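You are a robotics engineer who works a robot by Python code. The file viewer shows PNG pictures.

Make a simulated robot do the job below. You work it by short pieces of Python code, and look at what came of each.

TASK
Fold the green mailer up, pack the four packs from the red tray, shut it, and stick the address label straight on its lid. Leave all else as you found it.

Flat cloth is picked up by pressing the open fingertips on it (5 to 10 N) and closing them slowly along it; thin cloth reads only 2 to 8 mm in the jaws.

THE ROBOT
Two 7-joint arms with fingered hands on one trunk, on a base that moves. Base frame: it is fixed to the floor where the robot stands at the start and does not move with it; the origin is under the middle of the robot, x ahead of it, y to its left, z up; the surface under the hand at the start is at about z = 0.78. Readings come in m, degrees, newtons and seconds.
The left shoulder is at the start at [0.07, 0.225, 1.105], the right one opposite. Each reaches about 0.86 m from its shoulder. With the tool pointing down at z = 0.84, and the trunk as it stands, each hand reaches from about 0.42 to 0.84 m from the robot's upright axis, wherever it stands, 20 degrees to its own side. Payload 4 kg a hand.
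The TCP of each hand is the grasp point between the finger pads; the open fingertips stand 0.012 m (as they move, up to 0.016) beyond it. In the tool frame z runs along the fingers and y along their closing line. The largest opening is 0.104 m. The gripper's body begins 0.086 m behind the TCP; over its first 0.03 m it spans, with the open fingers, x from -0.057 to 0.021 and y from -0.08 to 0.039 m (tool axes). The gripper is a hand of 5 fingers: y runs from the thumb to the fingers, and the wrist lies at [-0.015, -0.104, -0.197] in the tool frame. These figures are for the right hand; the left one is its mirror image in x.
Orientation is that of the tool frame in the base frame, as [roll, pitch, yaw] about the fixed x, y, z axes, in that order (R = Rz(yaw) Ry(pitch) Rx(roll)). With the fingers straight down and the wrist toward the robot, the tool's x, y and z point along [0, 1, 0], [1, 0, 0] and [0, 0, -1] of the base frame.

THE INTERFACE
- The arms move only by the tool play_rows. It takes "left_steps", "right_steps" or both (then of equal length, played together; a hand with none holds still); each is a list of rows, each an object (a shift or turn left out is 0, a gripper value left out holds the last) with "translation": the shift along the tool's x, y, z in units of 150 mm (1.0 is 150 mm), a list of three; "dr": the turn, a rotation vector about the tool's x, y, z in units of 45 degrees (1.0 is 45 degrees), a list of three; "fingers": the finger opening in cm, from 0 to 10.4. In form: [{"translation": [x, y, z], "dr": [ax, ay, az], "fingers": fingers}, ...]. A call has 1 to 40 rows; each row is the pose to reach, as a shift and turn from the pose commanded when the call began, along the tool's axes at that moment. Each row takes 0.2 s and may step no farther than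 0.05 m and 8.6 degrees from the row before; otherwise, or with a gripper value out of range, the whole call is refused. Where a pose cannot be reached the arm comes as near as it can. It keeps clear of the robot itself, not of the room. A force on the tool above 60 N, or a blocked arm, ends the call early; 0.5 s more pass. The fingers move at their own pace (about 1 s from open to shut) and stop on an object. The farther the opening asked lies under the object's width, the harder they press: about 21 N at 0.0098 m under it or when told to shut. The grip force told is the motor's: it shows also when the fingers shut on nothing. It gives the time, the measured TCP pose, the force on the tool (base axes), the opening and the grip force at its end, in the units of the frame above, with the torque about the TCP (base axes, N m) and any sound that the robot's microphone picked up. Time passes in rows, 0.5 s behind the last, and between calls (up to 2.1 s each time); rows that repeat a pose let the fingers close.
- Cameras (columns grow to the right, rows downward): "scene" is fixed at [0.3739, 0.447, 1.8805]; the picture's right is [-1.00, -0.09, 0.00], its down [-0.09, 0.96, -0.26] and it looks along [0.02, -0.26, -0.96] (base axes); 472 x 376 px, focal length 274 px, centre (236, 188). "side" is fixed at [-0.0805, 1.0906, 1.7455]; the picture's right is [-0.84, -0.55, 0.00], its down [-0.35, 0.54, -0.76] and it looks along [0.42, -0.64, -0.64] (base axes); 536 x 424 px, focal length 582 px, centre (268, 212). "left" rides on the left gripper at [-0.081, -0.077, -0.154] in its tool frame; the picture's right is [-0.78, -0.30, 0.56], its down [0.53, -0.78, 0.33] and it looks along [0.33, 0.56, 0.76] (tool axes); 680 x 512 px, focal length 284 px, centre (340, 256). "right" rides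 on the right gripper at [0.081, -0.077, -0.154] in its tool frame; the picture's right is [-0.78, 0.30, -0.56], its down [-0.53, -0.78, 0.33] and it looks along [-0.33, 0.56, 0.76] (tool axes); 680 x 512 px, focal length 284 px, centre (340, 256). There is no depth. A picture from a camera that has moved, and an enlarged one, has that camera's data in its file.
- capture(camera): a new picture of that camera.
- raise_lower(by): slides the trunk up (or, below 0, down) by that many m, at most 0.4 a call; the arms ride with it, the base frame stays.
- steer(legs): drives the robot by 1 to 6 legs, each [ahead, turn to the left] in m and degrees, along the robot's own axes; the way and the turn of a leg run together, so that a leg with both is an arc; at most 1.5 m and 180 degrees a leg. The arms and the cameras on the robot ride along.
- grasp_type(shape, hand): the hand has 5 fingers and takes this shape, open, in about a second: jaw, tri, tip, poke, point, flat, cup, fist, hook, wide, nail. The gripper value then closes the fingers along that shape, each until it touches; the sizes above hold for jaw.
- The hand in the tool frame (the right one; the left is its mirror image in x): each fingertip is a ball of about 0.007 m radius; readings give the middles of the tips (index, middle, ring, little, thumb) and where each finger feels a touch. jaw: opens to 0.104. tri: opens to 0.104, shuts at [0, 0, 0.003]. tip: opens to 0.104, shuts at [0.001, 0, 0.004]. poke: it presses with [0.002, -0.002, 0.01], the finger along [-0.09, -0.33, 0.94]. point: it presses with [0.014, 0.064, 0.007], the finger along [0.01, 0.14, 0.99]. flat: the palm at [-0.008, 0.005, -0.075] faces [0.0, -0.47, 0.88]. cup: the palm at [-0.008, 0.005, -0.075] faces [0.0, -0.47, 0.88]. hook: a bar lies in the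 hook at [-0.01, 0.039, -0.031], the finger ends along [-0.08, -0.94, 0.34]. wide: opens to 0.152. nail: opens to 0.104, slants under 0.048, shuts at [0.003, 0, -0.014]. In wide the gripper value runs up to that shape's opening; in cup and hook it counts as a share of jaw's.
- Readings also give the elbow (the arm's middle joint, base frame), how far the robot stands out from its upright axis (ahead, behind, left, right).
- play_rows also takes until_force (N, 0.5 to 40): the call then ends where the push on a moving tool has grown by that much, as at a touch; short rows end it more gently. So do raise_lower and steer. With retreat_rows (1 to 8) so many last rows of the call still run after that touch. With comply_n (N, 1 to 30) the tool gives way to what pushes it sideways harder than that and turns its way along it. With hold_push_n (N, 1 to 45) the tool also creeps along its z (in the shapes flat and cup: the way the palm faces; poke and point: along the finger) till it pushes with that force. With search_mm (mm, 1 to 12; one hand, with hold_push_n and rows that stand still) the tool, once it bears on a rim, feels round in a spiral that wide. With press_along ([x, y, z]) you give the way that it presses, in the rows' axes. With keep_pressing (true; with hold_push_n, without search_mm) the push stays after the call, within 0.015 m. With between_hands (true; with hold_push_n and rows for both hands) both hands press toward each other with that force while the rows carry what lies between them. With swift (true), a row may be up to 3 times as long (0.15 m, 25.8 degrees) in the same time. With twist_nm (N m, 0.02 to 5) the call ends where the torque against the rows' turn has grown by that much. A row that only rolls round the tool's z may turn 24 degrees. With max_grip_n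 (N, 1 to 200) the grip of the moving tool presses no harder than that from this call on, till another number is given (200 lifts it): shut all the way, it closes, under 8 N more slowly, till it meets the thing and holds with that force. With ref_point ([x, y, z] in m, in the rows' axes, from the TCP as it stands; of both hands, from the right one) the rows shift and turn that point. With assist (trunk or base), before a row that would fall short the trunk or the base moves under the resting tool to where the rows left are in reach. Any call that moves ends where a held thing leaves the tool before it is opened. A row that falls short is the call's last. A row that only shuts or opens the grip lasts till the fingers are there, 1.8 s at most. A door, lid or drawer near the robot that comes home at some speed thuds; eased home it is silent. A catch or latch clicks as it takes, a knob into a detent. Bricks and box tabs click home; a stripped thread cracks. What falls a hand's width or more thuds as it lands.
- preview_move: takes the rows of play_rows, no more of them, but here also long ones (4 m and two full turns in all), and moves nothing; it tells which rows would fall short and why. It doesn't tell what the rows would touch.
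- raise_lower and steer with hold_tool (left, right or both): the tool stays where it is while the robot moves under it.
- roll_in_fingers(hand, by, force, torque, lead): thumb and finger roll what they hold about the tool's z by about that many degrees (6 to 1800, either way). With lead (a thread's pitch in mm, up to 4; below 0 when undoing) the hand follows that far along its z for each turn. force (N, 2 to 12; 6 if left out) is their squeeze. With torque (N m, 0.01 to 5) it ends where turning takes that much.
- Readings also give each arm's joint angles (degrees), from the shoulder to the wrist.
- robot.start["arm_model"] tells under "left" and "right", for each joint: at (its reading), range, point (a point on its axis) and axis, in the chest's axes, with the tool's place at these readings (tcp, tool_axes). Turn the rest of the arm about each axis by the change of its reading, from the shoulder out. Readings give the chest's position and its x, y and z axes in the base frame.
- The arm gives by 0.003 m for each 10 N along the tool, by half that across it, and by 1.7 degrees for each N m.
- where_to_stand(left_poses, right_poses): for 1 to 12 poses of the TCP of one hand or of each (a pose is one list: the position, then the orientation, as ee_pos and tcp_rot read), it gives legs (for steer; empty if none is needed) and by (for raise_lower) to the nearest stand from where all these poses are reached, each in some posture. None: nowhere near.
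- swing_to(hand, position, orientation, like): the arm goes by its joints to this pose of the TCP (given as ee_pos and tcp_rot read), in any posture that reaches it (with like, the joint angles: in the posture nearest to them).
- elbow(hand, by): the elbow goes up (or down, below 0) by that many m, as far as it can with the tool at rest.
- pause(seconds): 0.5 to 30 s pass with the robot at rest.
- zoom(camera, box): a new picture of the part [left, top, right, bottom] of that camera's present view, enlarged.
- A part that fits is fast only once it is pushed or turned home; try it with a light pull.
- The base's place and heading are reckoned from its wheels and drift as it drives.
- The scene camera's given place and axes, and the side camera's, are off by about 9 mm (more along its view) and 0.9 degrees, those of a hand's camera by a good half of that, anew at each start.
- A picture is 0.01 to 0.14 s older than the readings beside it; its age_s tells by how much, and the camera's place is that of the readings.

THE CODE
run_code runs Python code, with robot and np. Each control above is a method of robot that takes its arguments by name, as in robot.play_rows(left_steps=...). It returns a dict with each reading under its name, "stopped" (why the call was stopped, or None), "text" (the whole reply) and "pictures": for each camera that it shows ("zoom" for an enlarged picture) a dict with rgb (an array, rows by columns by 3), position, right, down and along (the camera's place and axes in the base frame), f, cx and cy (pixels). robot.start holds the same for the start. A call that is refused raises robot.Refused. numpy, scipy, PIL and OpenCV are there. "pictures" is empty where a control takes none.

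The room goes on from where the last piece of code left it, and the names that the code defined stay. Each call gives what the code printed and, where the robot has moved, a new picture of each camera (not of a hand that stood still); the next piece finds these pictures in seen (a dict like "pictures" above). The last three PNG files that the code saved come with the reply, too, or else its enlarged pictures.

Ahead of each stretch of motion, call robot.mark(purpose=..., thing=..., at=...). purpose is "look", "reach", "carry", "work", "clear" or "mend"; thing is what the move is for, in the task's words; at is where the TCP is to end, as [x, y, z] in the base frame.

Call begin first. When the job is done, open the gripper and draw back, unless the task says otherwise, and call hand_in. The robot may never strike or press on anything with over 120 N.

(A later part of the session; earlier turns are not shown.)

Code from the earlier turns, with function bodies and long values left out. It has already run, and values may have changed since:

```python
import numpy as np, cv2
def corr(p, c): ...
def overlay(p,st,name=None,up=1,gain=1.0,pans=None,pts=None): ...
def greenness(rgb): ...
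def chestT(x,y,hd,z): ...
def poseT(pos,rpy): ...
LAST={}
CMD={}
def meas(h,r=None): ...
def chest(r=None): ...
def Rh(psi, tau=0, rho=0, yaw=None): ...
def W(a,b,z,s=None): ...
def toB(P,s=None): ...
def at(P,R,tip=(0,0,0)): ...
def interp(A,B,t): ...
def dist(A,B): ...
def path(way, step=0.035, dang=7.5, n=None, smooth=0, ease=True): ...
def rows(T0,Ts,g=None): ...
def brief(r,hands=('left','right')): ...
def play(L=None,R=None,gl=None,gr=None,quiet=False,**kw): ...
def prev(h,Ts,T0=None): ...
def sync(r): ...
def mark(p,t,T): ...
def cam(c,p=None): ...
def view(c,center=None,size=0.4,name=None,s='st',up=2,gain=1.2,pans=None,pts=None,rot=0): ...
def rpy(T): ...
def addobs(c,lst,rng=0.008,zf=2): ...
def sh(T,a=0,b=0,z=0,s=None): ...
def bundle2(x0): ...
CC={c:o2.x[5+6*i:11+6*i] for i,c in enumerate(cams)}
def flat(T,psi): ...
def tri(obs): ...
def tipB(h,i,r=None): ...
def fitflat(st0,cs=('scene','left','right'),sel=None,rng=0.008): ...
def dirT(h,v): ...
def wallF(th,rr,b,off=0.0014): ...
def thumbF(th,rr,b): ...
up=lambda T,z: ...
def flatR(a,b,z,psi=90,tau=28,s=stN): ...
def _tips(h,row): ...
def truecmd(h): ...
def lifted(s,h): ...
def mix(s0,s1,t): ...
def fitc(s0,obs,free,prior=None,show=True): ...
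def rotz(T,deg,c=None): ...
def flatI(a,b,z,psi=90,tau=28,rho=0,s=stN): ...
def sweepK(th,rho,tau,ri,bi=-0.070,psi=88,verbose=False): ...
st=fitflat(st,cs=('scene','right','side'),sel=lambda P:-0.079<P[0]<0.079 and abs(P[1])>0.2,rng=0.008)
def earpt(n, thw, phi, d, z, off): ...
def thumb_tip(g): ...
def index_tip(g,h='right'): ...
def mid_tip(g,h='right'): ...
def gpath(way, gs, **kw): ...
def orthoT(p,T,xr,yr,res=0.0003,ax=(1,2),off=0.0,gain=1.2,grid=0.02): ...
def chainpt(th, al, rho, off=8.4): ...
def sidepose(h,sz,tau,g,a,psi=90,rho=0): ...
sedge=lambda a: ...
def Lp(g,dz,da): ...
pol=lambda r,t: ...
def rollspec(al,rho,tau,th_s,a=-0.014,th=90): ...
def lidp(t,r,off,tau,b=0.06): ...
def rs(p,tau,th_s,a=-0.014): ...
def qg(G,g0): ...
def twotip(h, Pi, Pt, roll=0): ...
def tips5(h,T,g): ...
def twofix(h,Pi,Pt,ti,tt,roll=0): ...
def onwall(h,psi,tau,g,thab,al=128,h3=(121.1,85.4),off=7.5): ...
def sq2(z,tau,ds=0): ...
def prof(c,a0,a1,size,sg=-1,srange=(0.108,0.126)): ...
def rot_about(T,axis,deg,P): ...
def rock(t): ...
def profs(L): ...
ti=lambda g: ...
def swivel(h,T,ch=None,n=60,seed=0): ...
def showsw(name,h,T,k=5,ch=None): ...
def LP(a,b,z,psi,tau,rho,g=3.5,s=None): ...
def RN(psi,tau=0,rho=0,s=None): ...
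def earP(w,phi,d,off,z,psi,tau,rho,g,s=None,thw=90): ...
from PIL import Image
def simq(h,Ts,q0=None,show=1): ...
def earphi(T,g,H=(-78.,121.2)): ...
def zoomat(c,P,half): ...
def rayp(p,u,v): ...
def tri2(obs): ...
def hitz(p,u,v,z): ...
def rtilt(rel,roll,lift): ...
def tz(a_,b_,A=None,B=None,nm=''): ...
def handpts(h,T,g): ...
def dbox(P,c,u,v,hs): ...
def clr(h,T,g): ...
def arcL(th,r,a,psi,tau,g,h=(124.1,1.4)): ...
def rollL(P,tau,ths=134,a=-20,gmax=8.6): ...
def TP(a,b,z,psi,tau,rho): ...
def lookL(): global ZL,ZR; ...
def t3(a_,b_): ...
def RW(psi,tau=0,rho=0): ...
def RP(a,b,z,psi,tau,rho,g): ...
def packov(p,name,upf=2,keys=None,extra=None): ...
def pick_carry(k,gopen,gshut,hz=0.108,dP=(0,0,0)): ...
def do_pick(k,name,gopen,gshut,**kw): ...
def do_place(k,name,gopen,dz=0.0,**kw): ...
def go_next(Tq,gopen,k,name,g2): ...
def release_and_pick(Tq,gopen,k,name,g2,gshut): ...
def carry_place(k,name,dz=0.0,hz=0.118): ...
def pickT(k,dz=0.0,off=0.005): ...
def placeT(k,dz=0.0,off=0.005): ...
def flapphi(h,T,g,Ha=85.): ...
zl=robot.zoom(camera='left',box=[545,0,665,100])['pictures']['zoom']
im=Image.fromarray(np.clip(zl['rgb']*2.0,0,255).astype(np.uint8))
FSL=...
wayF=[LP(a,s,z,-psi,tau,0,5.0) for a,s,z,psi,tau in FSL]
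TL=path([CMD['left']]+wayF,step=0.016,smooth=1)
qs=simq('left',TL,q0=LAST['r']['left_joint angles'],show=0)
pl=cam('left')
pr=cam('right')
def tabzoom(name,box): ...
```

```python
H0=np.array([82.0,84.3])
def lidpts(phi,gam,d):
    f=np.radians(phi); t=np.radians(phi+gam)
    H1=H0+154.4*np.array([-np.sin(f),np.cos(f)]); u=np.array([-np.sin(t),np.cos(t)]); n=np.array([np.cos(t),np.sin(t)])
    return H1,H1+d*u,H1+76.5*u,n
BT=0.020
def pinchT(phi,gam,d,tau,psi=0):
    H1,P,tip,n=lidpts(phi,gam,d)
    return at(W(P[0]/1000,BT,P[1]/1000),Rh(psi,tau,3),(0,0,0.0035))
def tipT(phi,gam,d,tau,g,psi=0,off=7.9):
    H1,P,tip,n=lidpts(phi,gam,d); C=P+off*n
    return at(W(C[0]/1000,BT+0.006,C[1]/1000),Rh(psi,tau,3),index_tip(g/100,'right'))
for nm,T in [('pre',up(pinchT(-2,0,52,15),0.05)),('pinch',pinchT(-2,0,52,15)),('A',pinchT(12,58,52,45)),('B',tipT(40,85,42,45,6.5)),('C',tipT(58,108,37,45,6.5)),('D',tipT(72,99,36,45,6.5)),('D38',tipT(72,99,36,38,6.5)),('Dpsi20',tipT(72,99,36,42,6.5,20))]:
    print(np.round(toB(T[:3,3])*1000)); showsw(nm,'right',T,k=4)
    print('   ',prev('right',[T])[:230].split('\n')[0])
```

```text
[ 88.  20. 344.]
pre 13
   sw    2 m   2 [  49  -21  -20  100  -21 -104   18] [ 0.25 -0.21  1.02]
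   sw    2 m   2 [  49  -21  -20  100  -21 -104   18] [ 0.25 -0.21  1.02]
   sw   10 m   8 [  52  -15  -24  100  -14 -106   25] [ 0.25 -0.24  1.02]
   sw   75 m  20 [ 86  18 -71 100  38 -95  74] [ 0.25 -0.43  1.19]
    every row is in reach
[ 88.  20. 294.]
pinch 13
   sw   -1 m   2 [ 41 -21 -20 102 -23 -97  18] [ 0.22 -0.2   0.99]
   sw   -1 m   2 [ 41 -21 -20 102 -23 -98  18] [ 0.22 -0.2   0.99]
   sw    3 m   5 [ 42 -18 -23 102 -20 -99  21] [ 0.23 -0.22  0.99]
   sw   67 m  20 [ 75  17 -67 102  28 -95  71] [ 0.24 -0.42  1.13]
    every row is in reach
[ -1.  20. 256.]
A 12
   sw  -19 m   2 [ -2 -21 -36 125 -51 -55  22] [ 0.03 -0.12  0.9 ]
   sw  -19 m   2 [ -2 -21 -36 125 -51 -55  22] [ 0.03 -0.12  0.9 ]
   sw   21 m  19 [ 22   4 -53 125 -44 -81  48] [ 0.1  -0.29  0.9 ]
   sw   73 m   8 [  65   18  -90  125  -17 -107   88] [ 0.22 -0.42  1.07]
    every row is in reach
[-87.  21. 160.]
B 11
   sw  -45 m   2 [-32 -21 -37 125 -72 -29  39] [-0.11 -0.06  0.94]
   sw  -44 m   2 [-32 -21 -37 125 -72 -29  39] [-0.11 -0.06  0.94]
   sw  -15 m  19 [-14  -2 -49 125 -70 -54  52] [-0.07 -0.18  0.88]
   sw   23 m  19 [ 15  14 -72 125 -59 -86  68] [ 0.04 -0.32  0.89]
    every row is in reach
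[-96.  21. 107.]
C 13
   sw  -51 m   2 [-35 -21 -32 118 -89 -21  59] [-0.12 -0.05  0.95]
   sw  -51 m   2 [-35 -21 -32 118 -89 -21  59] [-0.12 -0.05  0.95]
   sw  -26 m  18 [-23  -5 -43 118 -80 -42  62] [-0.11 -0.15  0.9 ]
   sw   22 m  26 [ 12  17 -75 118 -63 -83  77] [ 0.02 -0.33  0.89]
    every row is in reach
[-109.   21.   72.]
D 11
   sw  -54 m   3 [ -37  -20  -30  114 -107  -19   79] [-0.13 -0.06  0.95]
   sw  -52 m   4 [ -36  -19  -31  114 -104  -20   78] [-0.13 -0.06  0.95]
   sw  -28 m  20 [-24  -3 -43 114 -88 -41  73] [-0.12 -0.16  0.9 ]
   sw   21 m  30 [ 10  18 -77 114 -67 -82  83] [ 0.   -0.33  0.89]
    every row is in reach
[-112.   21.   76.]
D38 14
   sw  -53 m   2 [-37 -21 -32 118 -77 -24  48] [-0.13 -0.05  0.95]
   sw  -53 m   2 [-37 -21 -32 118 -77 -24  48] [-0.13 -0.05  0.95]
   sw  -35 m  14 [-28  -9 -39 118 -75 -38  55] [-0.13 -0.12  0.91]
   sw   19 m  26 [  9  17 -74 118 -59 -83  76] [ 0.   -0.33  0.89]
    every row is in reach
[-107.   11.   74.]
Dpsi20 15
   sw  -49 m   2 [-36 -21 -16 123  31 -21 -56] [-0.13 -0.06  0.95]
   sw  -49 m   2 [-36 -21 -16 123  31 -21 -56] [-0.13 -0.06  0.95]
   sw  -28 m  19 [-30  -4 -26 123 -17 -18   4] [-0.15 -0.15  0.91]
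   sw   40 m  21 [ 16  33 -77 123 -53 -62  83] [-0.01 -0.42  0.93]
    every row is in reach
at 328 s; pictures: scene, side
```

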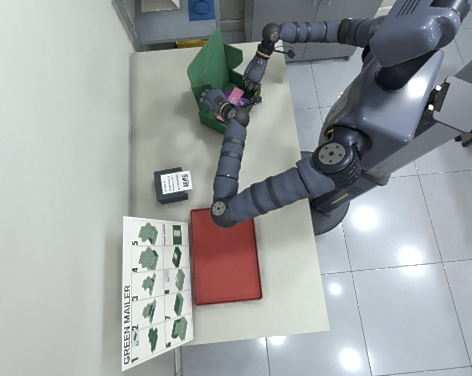

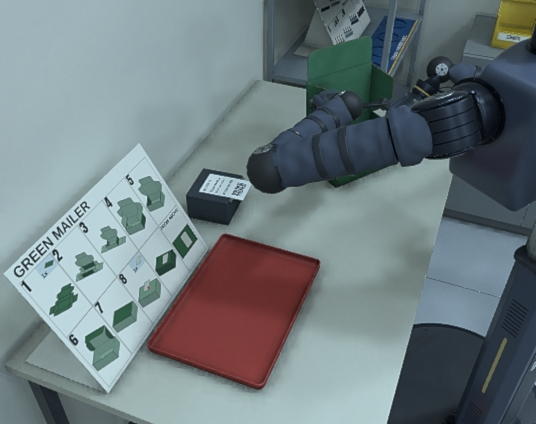

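```python
CMD['right']=truecmd('right'); Rm=meas('right')
Lpre=LP(-52,124,112,-90,42,-5,9.6)
wayL=[CMD['left'],LP(12,92,152,-28,20,0,5),LP(-42,112,148,-45,20,0,6),LP(-54,124,128,-80,36,-4,8.8),Lpre]
TL,GL=gpath(wayL,[5,5,6,8.8,9.6],smooth=1,step=0.032); GL=qg(list(GL),5.0)
Rpre=up(pinchT(-2,0,52,15),0.052)
wayR=[up(Rm,0.004),up(Rm,0.085),TP(-62,-112,250,62,6,-4),TP(-10,-50,352,22,12,0),Rpre]
TR,GR=gpath(wayR,[3.6,4,4,4,4],smooth=1,step=0.04)
TR=[CMD['right']]*2+[interp(CMD['right'],Rm,0.6),up(Rm,0.001),up(Rm,0.004)]+TR; GR=[0,0,0,0,3.6]+qg(list(GR),3.6)
print(len(TL),len(TR))
def hp(h,T,g): return [(np.round(toB(P)*1000),r*1000) for P,r in handpts(h,T,g)]
def hh(TLs,gl,TRs,gr):
    A=handpts('left',TLs,gl)+[(TLs[:3,3]+TLs[:3,1]*0.04-TLs[:3,2]*0.04,0.03)]; B=handpts('right',TRs,gr)+[(TRs[:3,3]+TRs[:3,1]*0.04-TRs[:3,2]*0.04,0.03)]
    return round(min(np.linalg.norm(p-q)-r-s for p,r in A for q,s in B)*1000)
for i in range(max(len(TL),len(TR))):
    j=min(i,len(TR)-1); k=min(i,len(TL)-1)
    print(i,'R',round(GR[j],1),np.array(tips5('right',TR[j],max(GR[j],1)))[[0,3,4]].tolist(),'L',round(GL[k],1),np.array(tips5('left',TL[k],GL[k]))[[0,3,4]].tolist(),hh(TL[k],GL[k],TR[j],GR[j]),clr('left',TL[k],GL[k])[:2])
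print(prev('left',TL).split('\n')[0]); 
chain=TR[4::2]+[TR[-1],pinchT(-2,0,52,15),pinchT(3,20,52,30),pinchT(12,58,52,45),tipT(25,72,45,45,6.5),tipT(40,85,42,45,6.5),tipT(58,108,37,45,6.5),tipT(72,99,36,45,6.5)]
print(prev('right',chain).split('\n')[0])
print([hh(up(Lpre,-0.018),9.6,T,4) for T in chain[-8:]])
```

```text
12 21
0 R 0 [[-56, -105, 29], [-10, -99, 53], [-47, -129, 30]] L 5.0 [[35, 75, 152], [52, 121, 169], [-17, 107, 129]] 161 [232, 238]
1 R 0 [[-56, -105, 29], [-10, -99, 53], [-47, -129, 30]] L 5.0 [[10, 91, 152], [31, 135, 168], [-40, 126, 130]] 165 [218, 227]
2 R 0 [[-56, -104, 38], [-11, -98, 62], [-47, -128, 39]] L 5.4 [[-12, 101, 150], [13, 143, 167], [-62, 144, 127]] 163 [205, 217]
3 R 0 [[-56, -103, 45], [-11, -98, 69], [-47, -128, 46]] L 5.8 [[-30, 108, 148], [0, 147, 164], [-77, 159, 123]] 163 [194, 208]
4 R 3.6 [[-57, -91, 48], [-12, -85, 73], [-46, -141, 48]] L 6.3 [[-38, 111, 145], [-4, 147, 160], [-81, 170, 116]] 165 [180, 195]
5 R 3.6 [[-57, -91, 69], [-12, -85, 94], [-46, -141, 69]] L 6.8 [[-44, 114, 141], [-6, 147, 156], [-83, 180, 107]] 162 [166, 182]
6 R 3.6 [[-57, -91, 108], [-12, -85, 132], [-46, -141, 108]] L 7.3 [[-46, 116, 138], [-5, 145, 151], [-80, 187, 98]] 159 [150, 167]
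7 R 4.0 [[-57, -87, 147], [-11, -87, 170], [-51, -142, 146]] L 7.8 [[-48, 118, 134], [-5, 143, 147], [-76, 195, 88]] 165 [126, 140]
8 R 4.0 [[-56, -86, 177], [-10, -92, 200], [-57, -141, 174]] L 8.3 [[-51, 121, 130], [-5, 141, 142], [-71, 201, 76]] 177 [99, 111]
9 R 4.0 [[-56, -85, 202], [-10, -97, 224], [-64, -140, 199]] L 8.8 [[-53, 123, 126], [-5, 139, 136], [-65, 206, 64]] 194 [73, 83]
10 R 4.0 [[-53, -83, 226], [-9, -100, 248], [-67, -136, 222]] L 9.3 [[-53, 124, 117], [-4, 136, 127], [-57, 207, 48]] 212 [45, 51]
11 R 4.0 [[-46, -77, 248], [-4, -101, 269], [-67, -128, 243]] L 9.3 [[-52, 125, 111], [-2, 135, 121], [-52, 206, 39]] 225 [29, 33]
12 R 4.0 [[-39, -72, 270], [0, -101, 290], [-66, -120, 264]] L 9.3 [[-52, 125, 111], [-2, 135, 121], [-52, 206, 39]] 236 [29, 33]
13 R 4.0 [[-27, -64, 290], [7, -97, 309], [-60, -108, 283]] L 9.3 [[-52, 125, 111], [-2, 135, 121], [-52, 206, 39]] 244 [29, 33]
14 R 4.0 [[-15, -55, 309], [14, -93, 327], [-53, -94, 300]] L 9.3 [[-52, 125, 111], [-2, 135, 121], [-52, 206, 39]] 253 [29, 33]
15 R 4.0 [[-3, -46, 327], [21, -88, 345], [-46, -80, 318]] L 9.3 [[-52, 125, 111], [-2, 135, 121], [-52, 206, 39]] 263 [29, 33]
16 R 4.0 [[16, -33, 339], [35, -78, 356], [-30, -62, 329]] L 9.3 [[-52, 125, 111], [-2, 135, 121], [-52, 206, 39]] 263 [29, 33]
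17 R 4.0 [[35, -21, 351], [49, -68, 367], [-14, -44, 339]] L 9.3 [[-52, 125, 111], [-2, 135, 121], [-52, 206, 39]] 258 [29, 33]
18 R 4.0 [[65, -3, 352], [73, -52, 367], [14, -19, 339]] L 9.3 [[-52, 125, 111], [-2, 135, 121], [-52, 206, 39]] 245 [29, 33]
19 R 4.0 [[98, 16, 350], [99, -34, 365], [45, 6, 337]] L 9.3 [[-52, 125, 111], [-2, 135, 121], [-52, 206, 39]] 236 [29, 33]
20 R 4.0 [[115, 26, 350], [113, -24, 364], [62, 20, 336]] L 9.3 [[-52, 125, 111], [-2, 135, 121], [-52, 206, 39]] 233 [29, 33]
every row is in reach
every row is in reach
[247, 209, 188, 151, 123, 119, 102, 101]
at 328 s; pictures: scene, side
```

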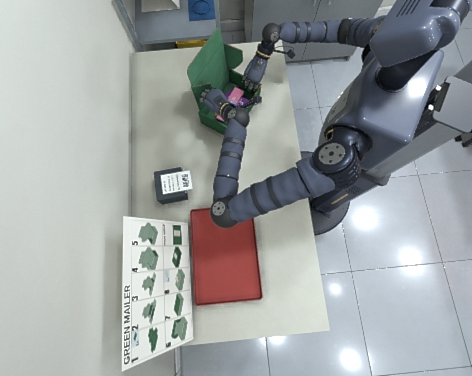

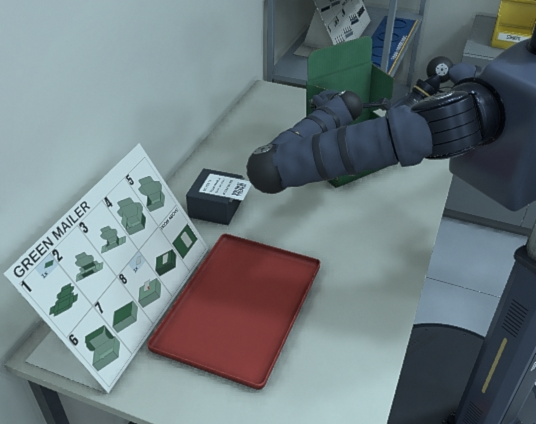

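```python
Lpre=LP(-52,124,110,-90,39,-4,9.6)
wayL=[CMD['left'],LP(12,92,152,-28,20,0,5),LP(-42,112,148,-45,20,0,6),LP(-54,124,128,-80,34,-4,8.8),Lpre]
TL,GL=gpath(wayL,[5,5,6,8.8,9.6],smooth=1,step=0.032); GL=qg(list(GL),5.0); GL[-1]=GL[-2]=9.6
print(GL,clr('left',up(Lpre,-0.02),9.6))
TR1=[TR[0]]*3+TR[:7]+[interp(TR[6],TR[7],0.35)]; GR1=[0]*3+GR[:7]+[3.6]
mark('clear','dust flaps and right wall of the green mailer',TL[-1])
r=play(L=TL,R=TR1,gl=GL,gr=GR1)
st.update(dL=75,lid=0)
Z1=zoomat('scene',W(0.0,0.0,0.08),52); Z1['up']=2
im=Image.fromarray(Z1['rgb']); im.resize((im.size[0]*2,im.size[1]*2),Image.BICUBIC).save('a.png')
Z4=zoomat('scene',W(0.0,-0.115,0.005),22)
im=Image.fromarray(np.clip(Z4['rgb']*1.7,0,255).astype(np.uint8)); im.resize((im.size[0]*2,im.size[1]*2),Image.BICUBIC).save('b.png')
Z3=zoomat('scene',W(0.06,0.0,0.22),60); Z3['up']=2
im=Image.fromarray(Z3['rgb']); im.resize((im.size[0]*2,im.size[1]*2),Image.BICUBIC).save('c.png')
```

```text
[5.0, 5.0, np.float64(5.5080133741954365), np.float64(5.94890908890127), np.float64(6.4965905562316815), np.float64(7.058268211765696), np.float64(7.619945867299709), np.float64(8.181623522833723), np.float64(8.743301178367737), 9.6, 9.6] [21, 25, 148, 14]
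t=330.9 stopped=None
 l B=[-47.9 169.7  76.9] F_B=[0.4 0.7 0.8] gap=0.0966 gf=0.1 q=[86, 46, -136, 80, 20, 60, 46] err=1.4mm 0.2deg
 r B=[ -51.5 -113.5  125. ] F_B=[-0.   0.3 -0.4] gap=0.0378 gf=0.1 q=[33, 42, -36, 112, 79, -78, -48] err=2.0mm 0.2deg
  | left joints allow a turn about the tool's z of: [360.0, -70.0]
  | right joints allow a turn about the tool's z of: [140.0, -170.0]
  | stops so far: 1, the hardest at 61 N
at 331 s; pictures: scene, right, left, side, a.png, b.png, c.png
```

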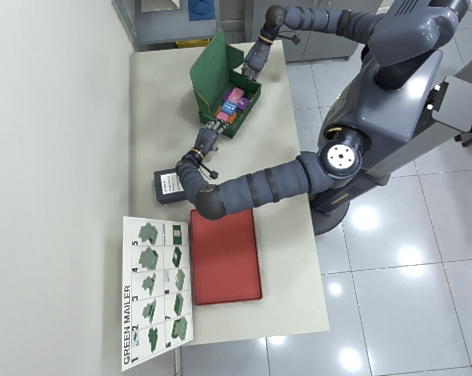

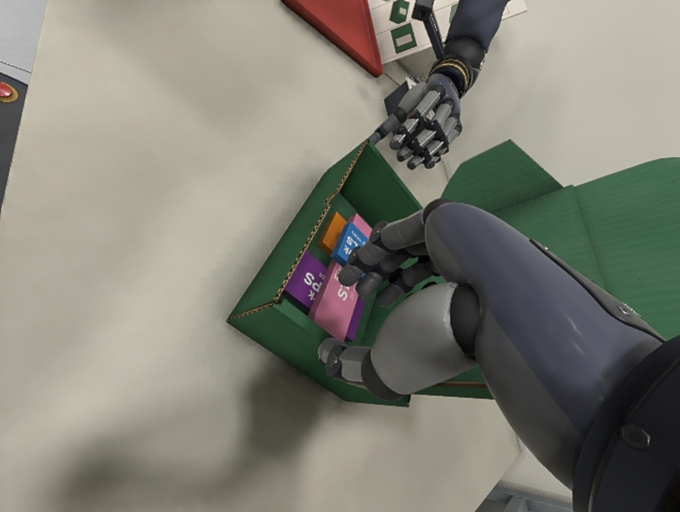

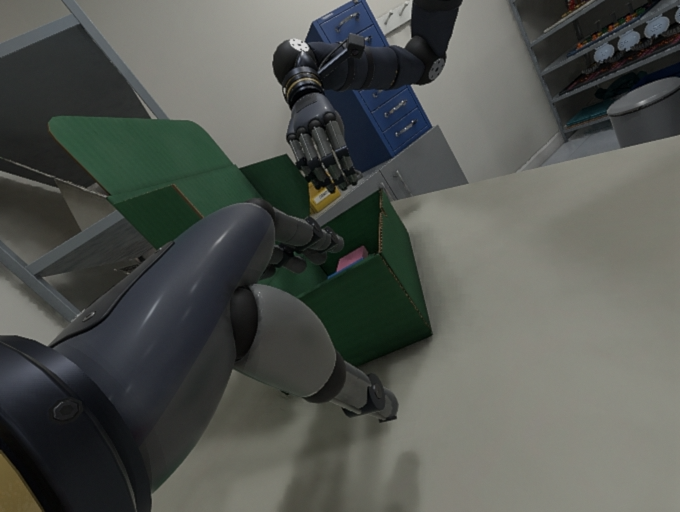

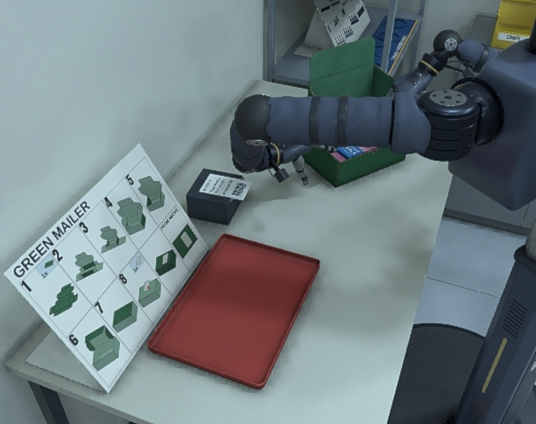

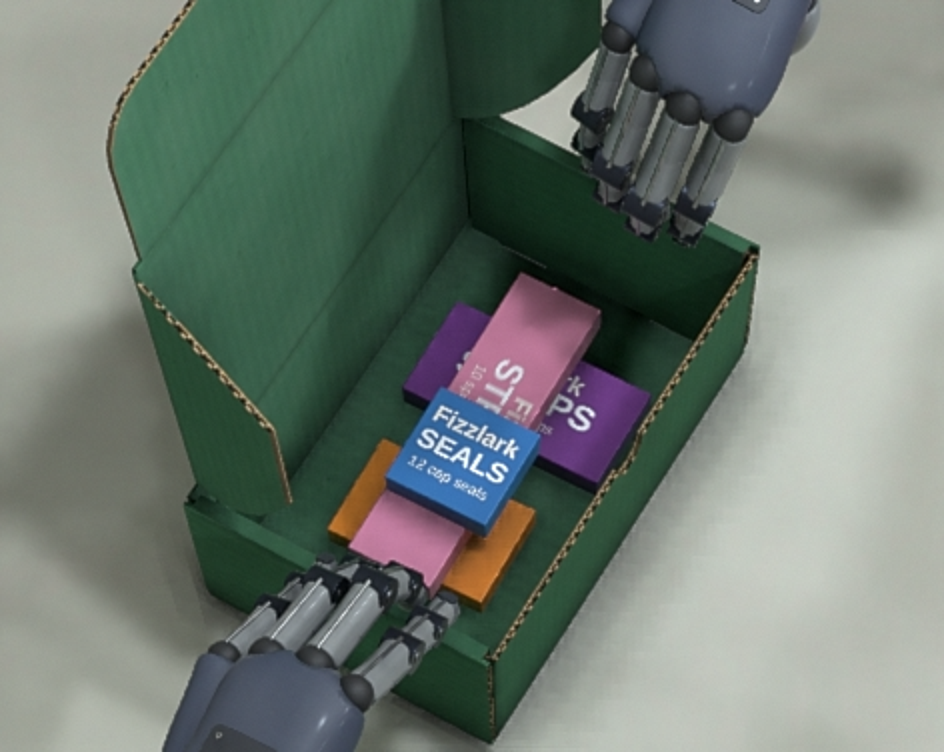

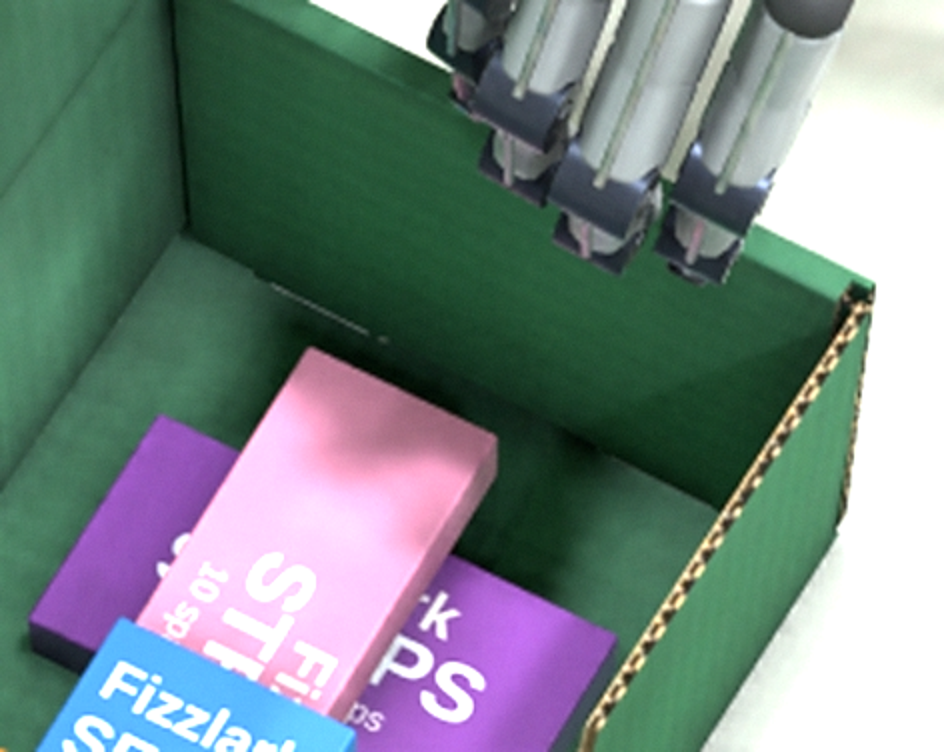

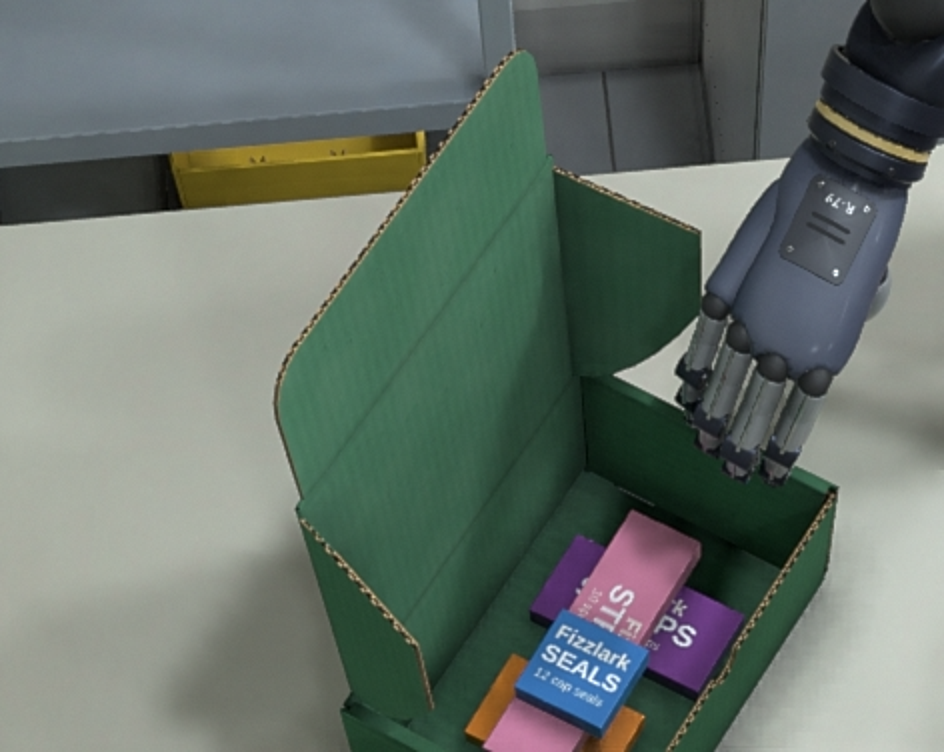

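```python
obs=[(Z1,492,660,'F',(-162.4,121.2)),(Z1,493,744,'oL',(-80.4,124.1)),(Z1,186,501,'oL',(80.4,208.6)),(Z1,208,594,'oL',(80.4,124.1)),(Z1,754,253,'F',(-162.4,-121.2)),(Z1,757,246,'oR',(-80.4,-208.6)),(Z1,747,345,'base',(-79.4,-124.1)),(Z1,135,268,'lid',(316.8,112.2)),
(Z1,273,432,'dL',(283,186.7)),(Z1,289,502,'dL',(230.4,186.7)),(Z3,551,157,'lid',(316.8,-112.2)),(Z3,700,231,'dR',(283,-186.7))]
s1=fitc(dict(st),obs,['x','y','yaw','lid','dR','dL','F'])
def zs(c,box,name,gain=1.6):
    z=robot.zoom(camera=c,box=box)['pictures']['zoom']; z=corr(z,CC[c]) if c in CC else z; z['up']=2
    im=Image.fromarray(np.clip(z['rgb']*gain,0,255).astype(np.uint8)); im.resize((im.size[0]*2,im.size[1]*2),Image.BICUBIC).save(name); return z
ZR=zs('right',[222,262,335,347],'a.png'); ZL=zs('left',[325,180,438,265],'b.png',2.0)
pl=cam('left'); pl['up']=1; overlay(pl,s1,'c.png',up=2,gain=1.3)
```

```text
{'x': (0.4701, 0.0008), 'y': (-0.2027, 0.0007), 'yaw': (-24.6, 0.2), 'lid': (0.9, 0.5), 'dR': (70.0, 1.6), 'dL': (75.1, 1.0), 'F': (89.6, 1.0)} res mm [1.4 0.4 0.4 1.4 0.2 0.6 3.5 1.1 0.4 0.8 1.6 0.1]
at 331 s; pictures: a.png, b.png, c.png
```

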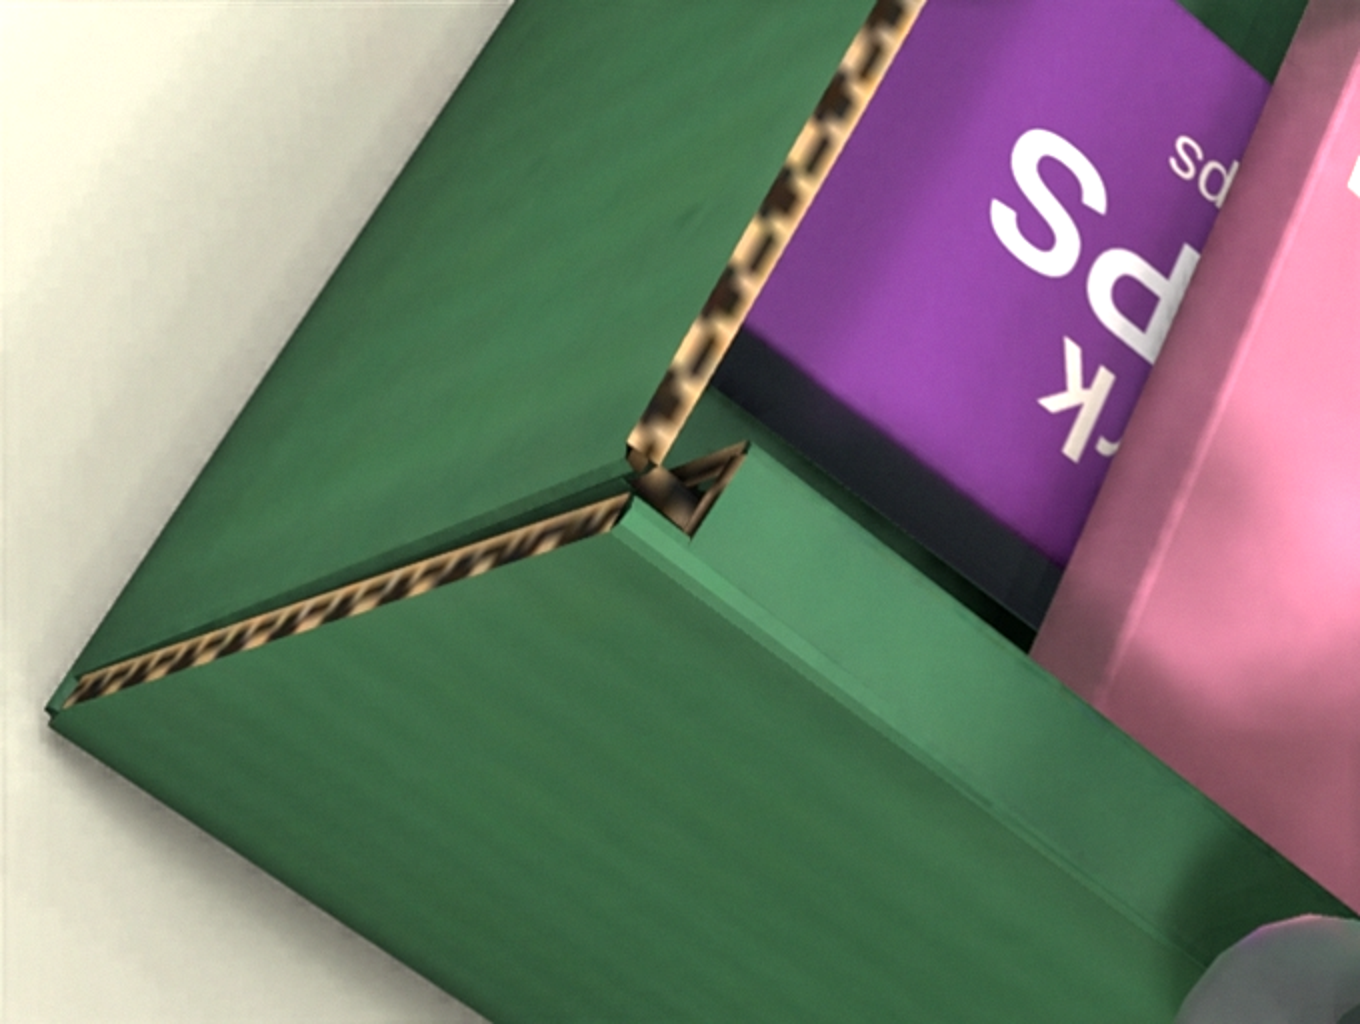

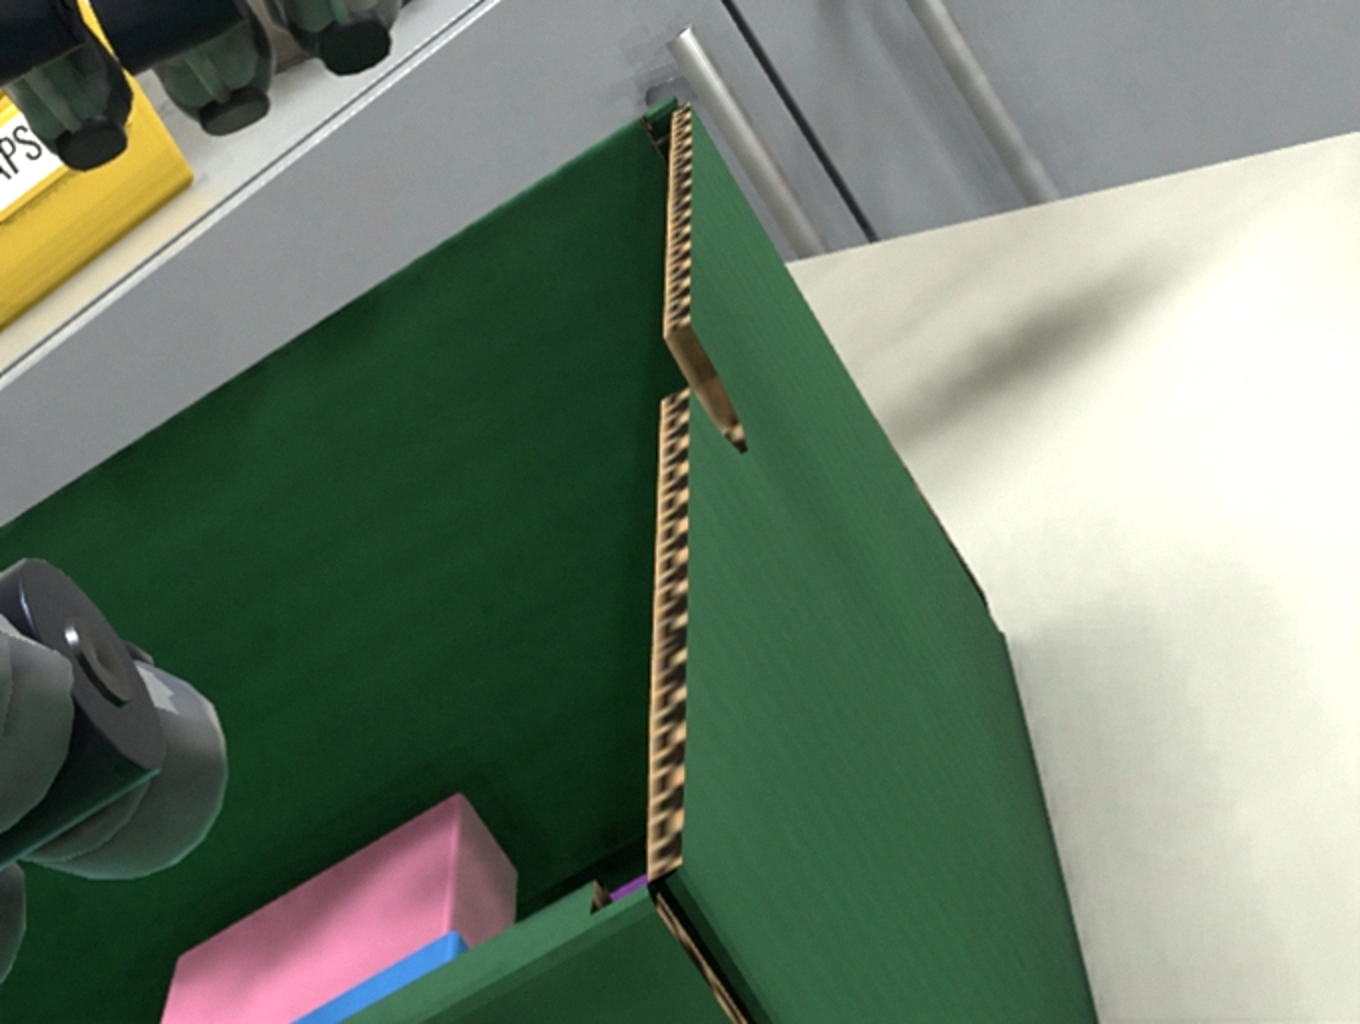

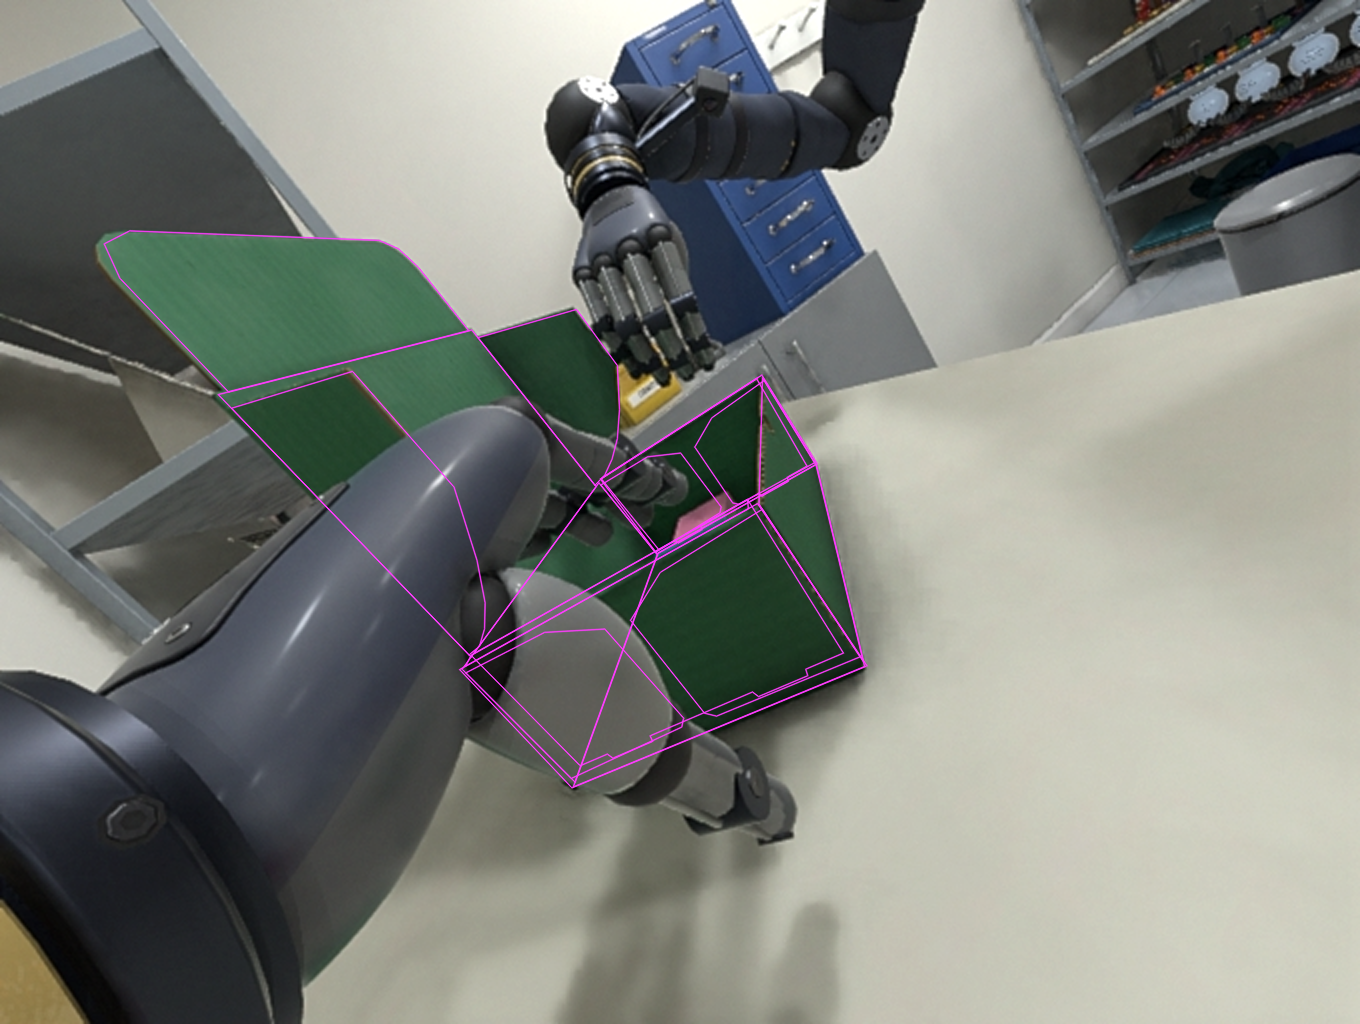

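```python
st.update(s1); st['F']=90; SN=dict(st)
aW=W(1,0,0)-W(0,0,0); bW=W(0,1,0)-W(0,0,0)
print([np.round(tipB('left',i),1).tolist() for i in range(5)])
tp=np.array([tipB('left',i) for i in range(3)])
db=123.0-tp[:2,1].mean(); dz=93.7-tp[:2,2].min(); print(db,dz)
Ltouch=sh(CMD['left'],b=db/1000,z=dz/1000); LPRESS=up(Ltouch,-0.008)
TL=[interp(CMD['left'],Ltouch,0.55),Ltouch,up(Ltouch,-0.004),LPRESS]
Rpin=pinchT(-1,0,52,15); Rpre=up(Rpin,0.052)
wayR=[CMD['right'],TP(-62,-112,250,62,6,-4),TP(-10,-50,352,22,12,0),up(Rpin,0.056),up(Rpin,0.02)]
TR=path(wayR,smooth=1,step=0.04)
for T in TR: print(np.array(tips5('right',T,3.8))[[0,3,4]].tolist())
txt=prev('right',TR); print(txt.split('\n')[0])
if txt.startswith('every'):
    mark('reach','tuck flap of the lid (left hand holds the box by its wall top)',TR[-1])
    r=play(L=TL,R=TR)
    CMD['left']=LPRESS
    print([np.round(tipB('left',i),1).tolist() for i in range(5)])
    print([np.round(tipB('right',i),1).tolist() for i in range(5)])
    view('scene',center=W(0.02,0,0.15),size=0.55,name='a.png')
    pl=cam('left'); pl['up']=1; overlay(pl,st,'b.png',up=2,gain=1.3)
    pr=cam('right'); pr['up']=1; overlay(pr,st,'c.png',up=2,gain=1.1)
```

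```text
[[-55.5, 123.5, 107.9], [-38.5, 124.0, 107.3], [-21.4, 124.9, 110.7], [-6.0, 138.6, 121.5], [-55.1, 210.0, 40.2]]
-0.75 -13.599999999999994
[[-56, -89, 137], [-10, -88, 161], [-49, -142, 136]]
[[-56, -88, 165], [-10, -92, 188], [-56, -141, 163]]
[[-56, -87, 193], [-10, -97, 215], [-62, -140, 190]]
[[-55, -85, 220], [-10, -102, 241], [-67, -137, 216]]
[[-48, -80, 242], [-6, -102, 263], [-66, -129, 238]]
[[-41, -74, 265], [-2, -102, 285], [-65, -121, 260]]
[[-31, -66, 286], [4, -99, 305], [-61, -110, 279]]
[[-19, -57, 304], [12, -94, 323], [-54, -97, 296]]
[[-7, -48, 323], [19, -89, 341], [-47, -83, 314]]
[[10, -37, 336], [31, -81, 354], [-34, -66, 327]]
[[29, -25, 348], [44, -71, 365], [-18, -48, 338]]
[[54, -9, 354], [63, -57, 369], [5, -26, 342]]
[[86, 10, 354], [88, -39, 368], [35, 0, 341]]
[[111, 26, 338], [108, -24, 353], [59, 20, 325]]
[[111, 26, 317], [108, -24, 332], [59, 20, 304]]
every row is in reach
t=334.3 stopped=None
 l B=[-52.4 167.5  60.3] F_B=[0.1 0.2 5.5] gap=0.0950 gf=0.0 q=[79, 47, -128, 77, 14, 60, 48] err=3.8mm 0.4deg
 r B=[ 83.4  19.3 313.9] F_B=[ 0.2 -0.9 -0.2] gap=0.0377 gf=0.1 q=[72, 14, -60, 103, 25, -101, 67] err=1.4mm 0.1deg
  | left_touch: [[-0.0059, 0.0511, 0.0085], [0.0107, 0.0523, 0.0079], -, -, -]
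  | left joints allow a turn about the tool's z of: [360.0, -230.0]
  | right joints allow a turn about the tool's z of: [110.0, -220.0]
  | stops so far: 1, the hardest at 61 N
[[-55.4, 123.0, 91.7], [-38.4, 123.5, 91.2], [-21.4, 124.5, 94.6], [-6.0, 138.3, 105.3], [-55.0, 208.8, 23.2]]
[[107.9, 24.4, 316.7], [108.2, 9.6, 316.9], [108.6, -7.7, 319.0], [106.2, -25.0, 329.5], [58.9, 19.5, 303.9]]
at 334 s; pictures: scene, right, left, side, a.png, b.png, c.png
```

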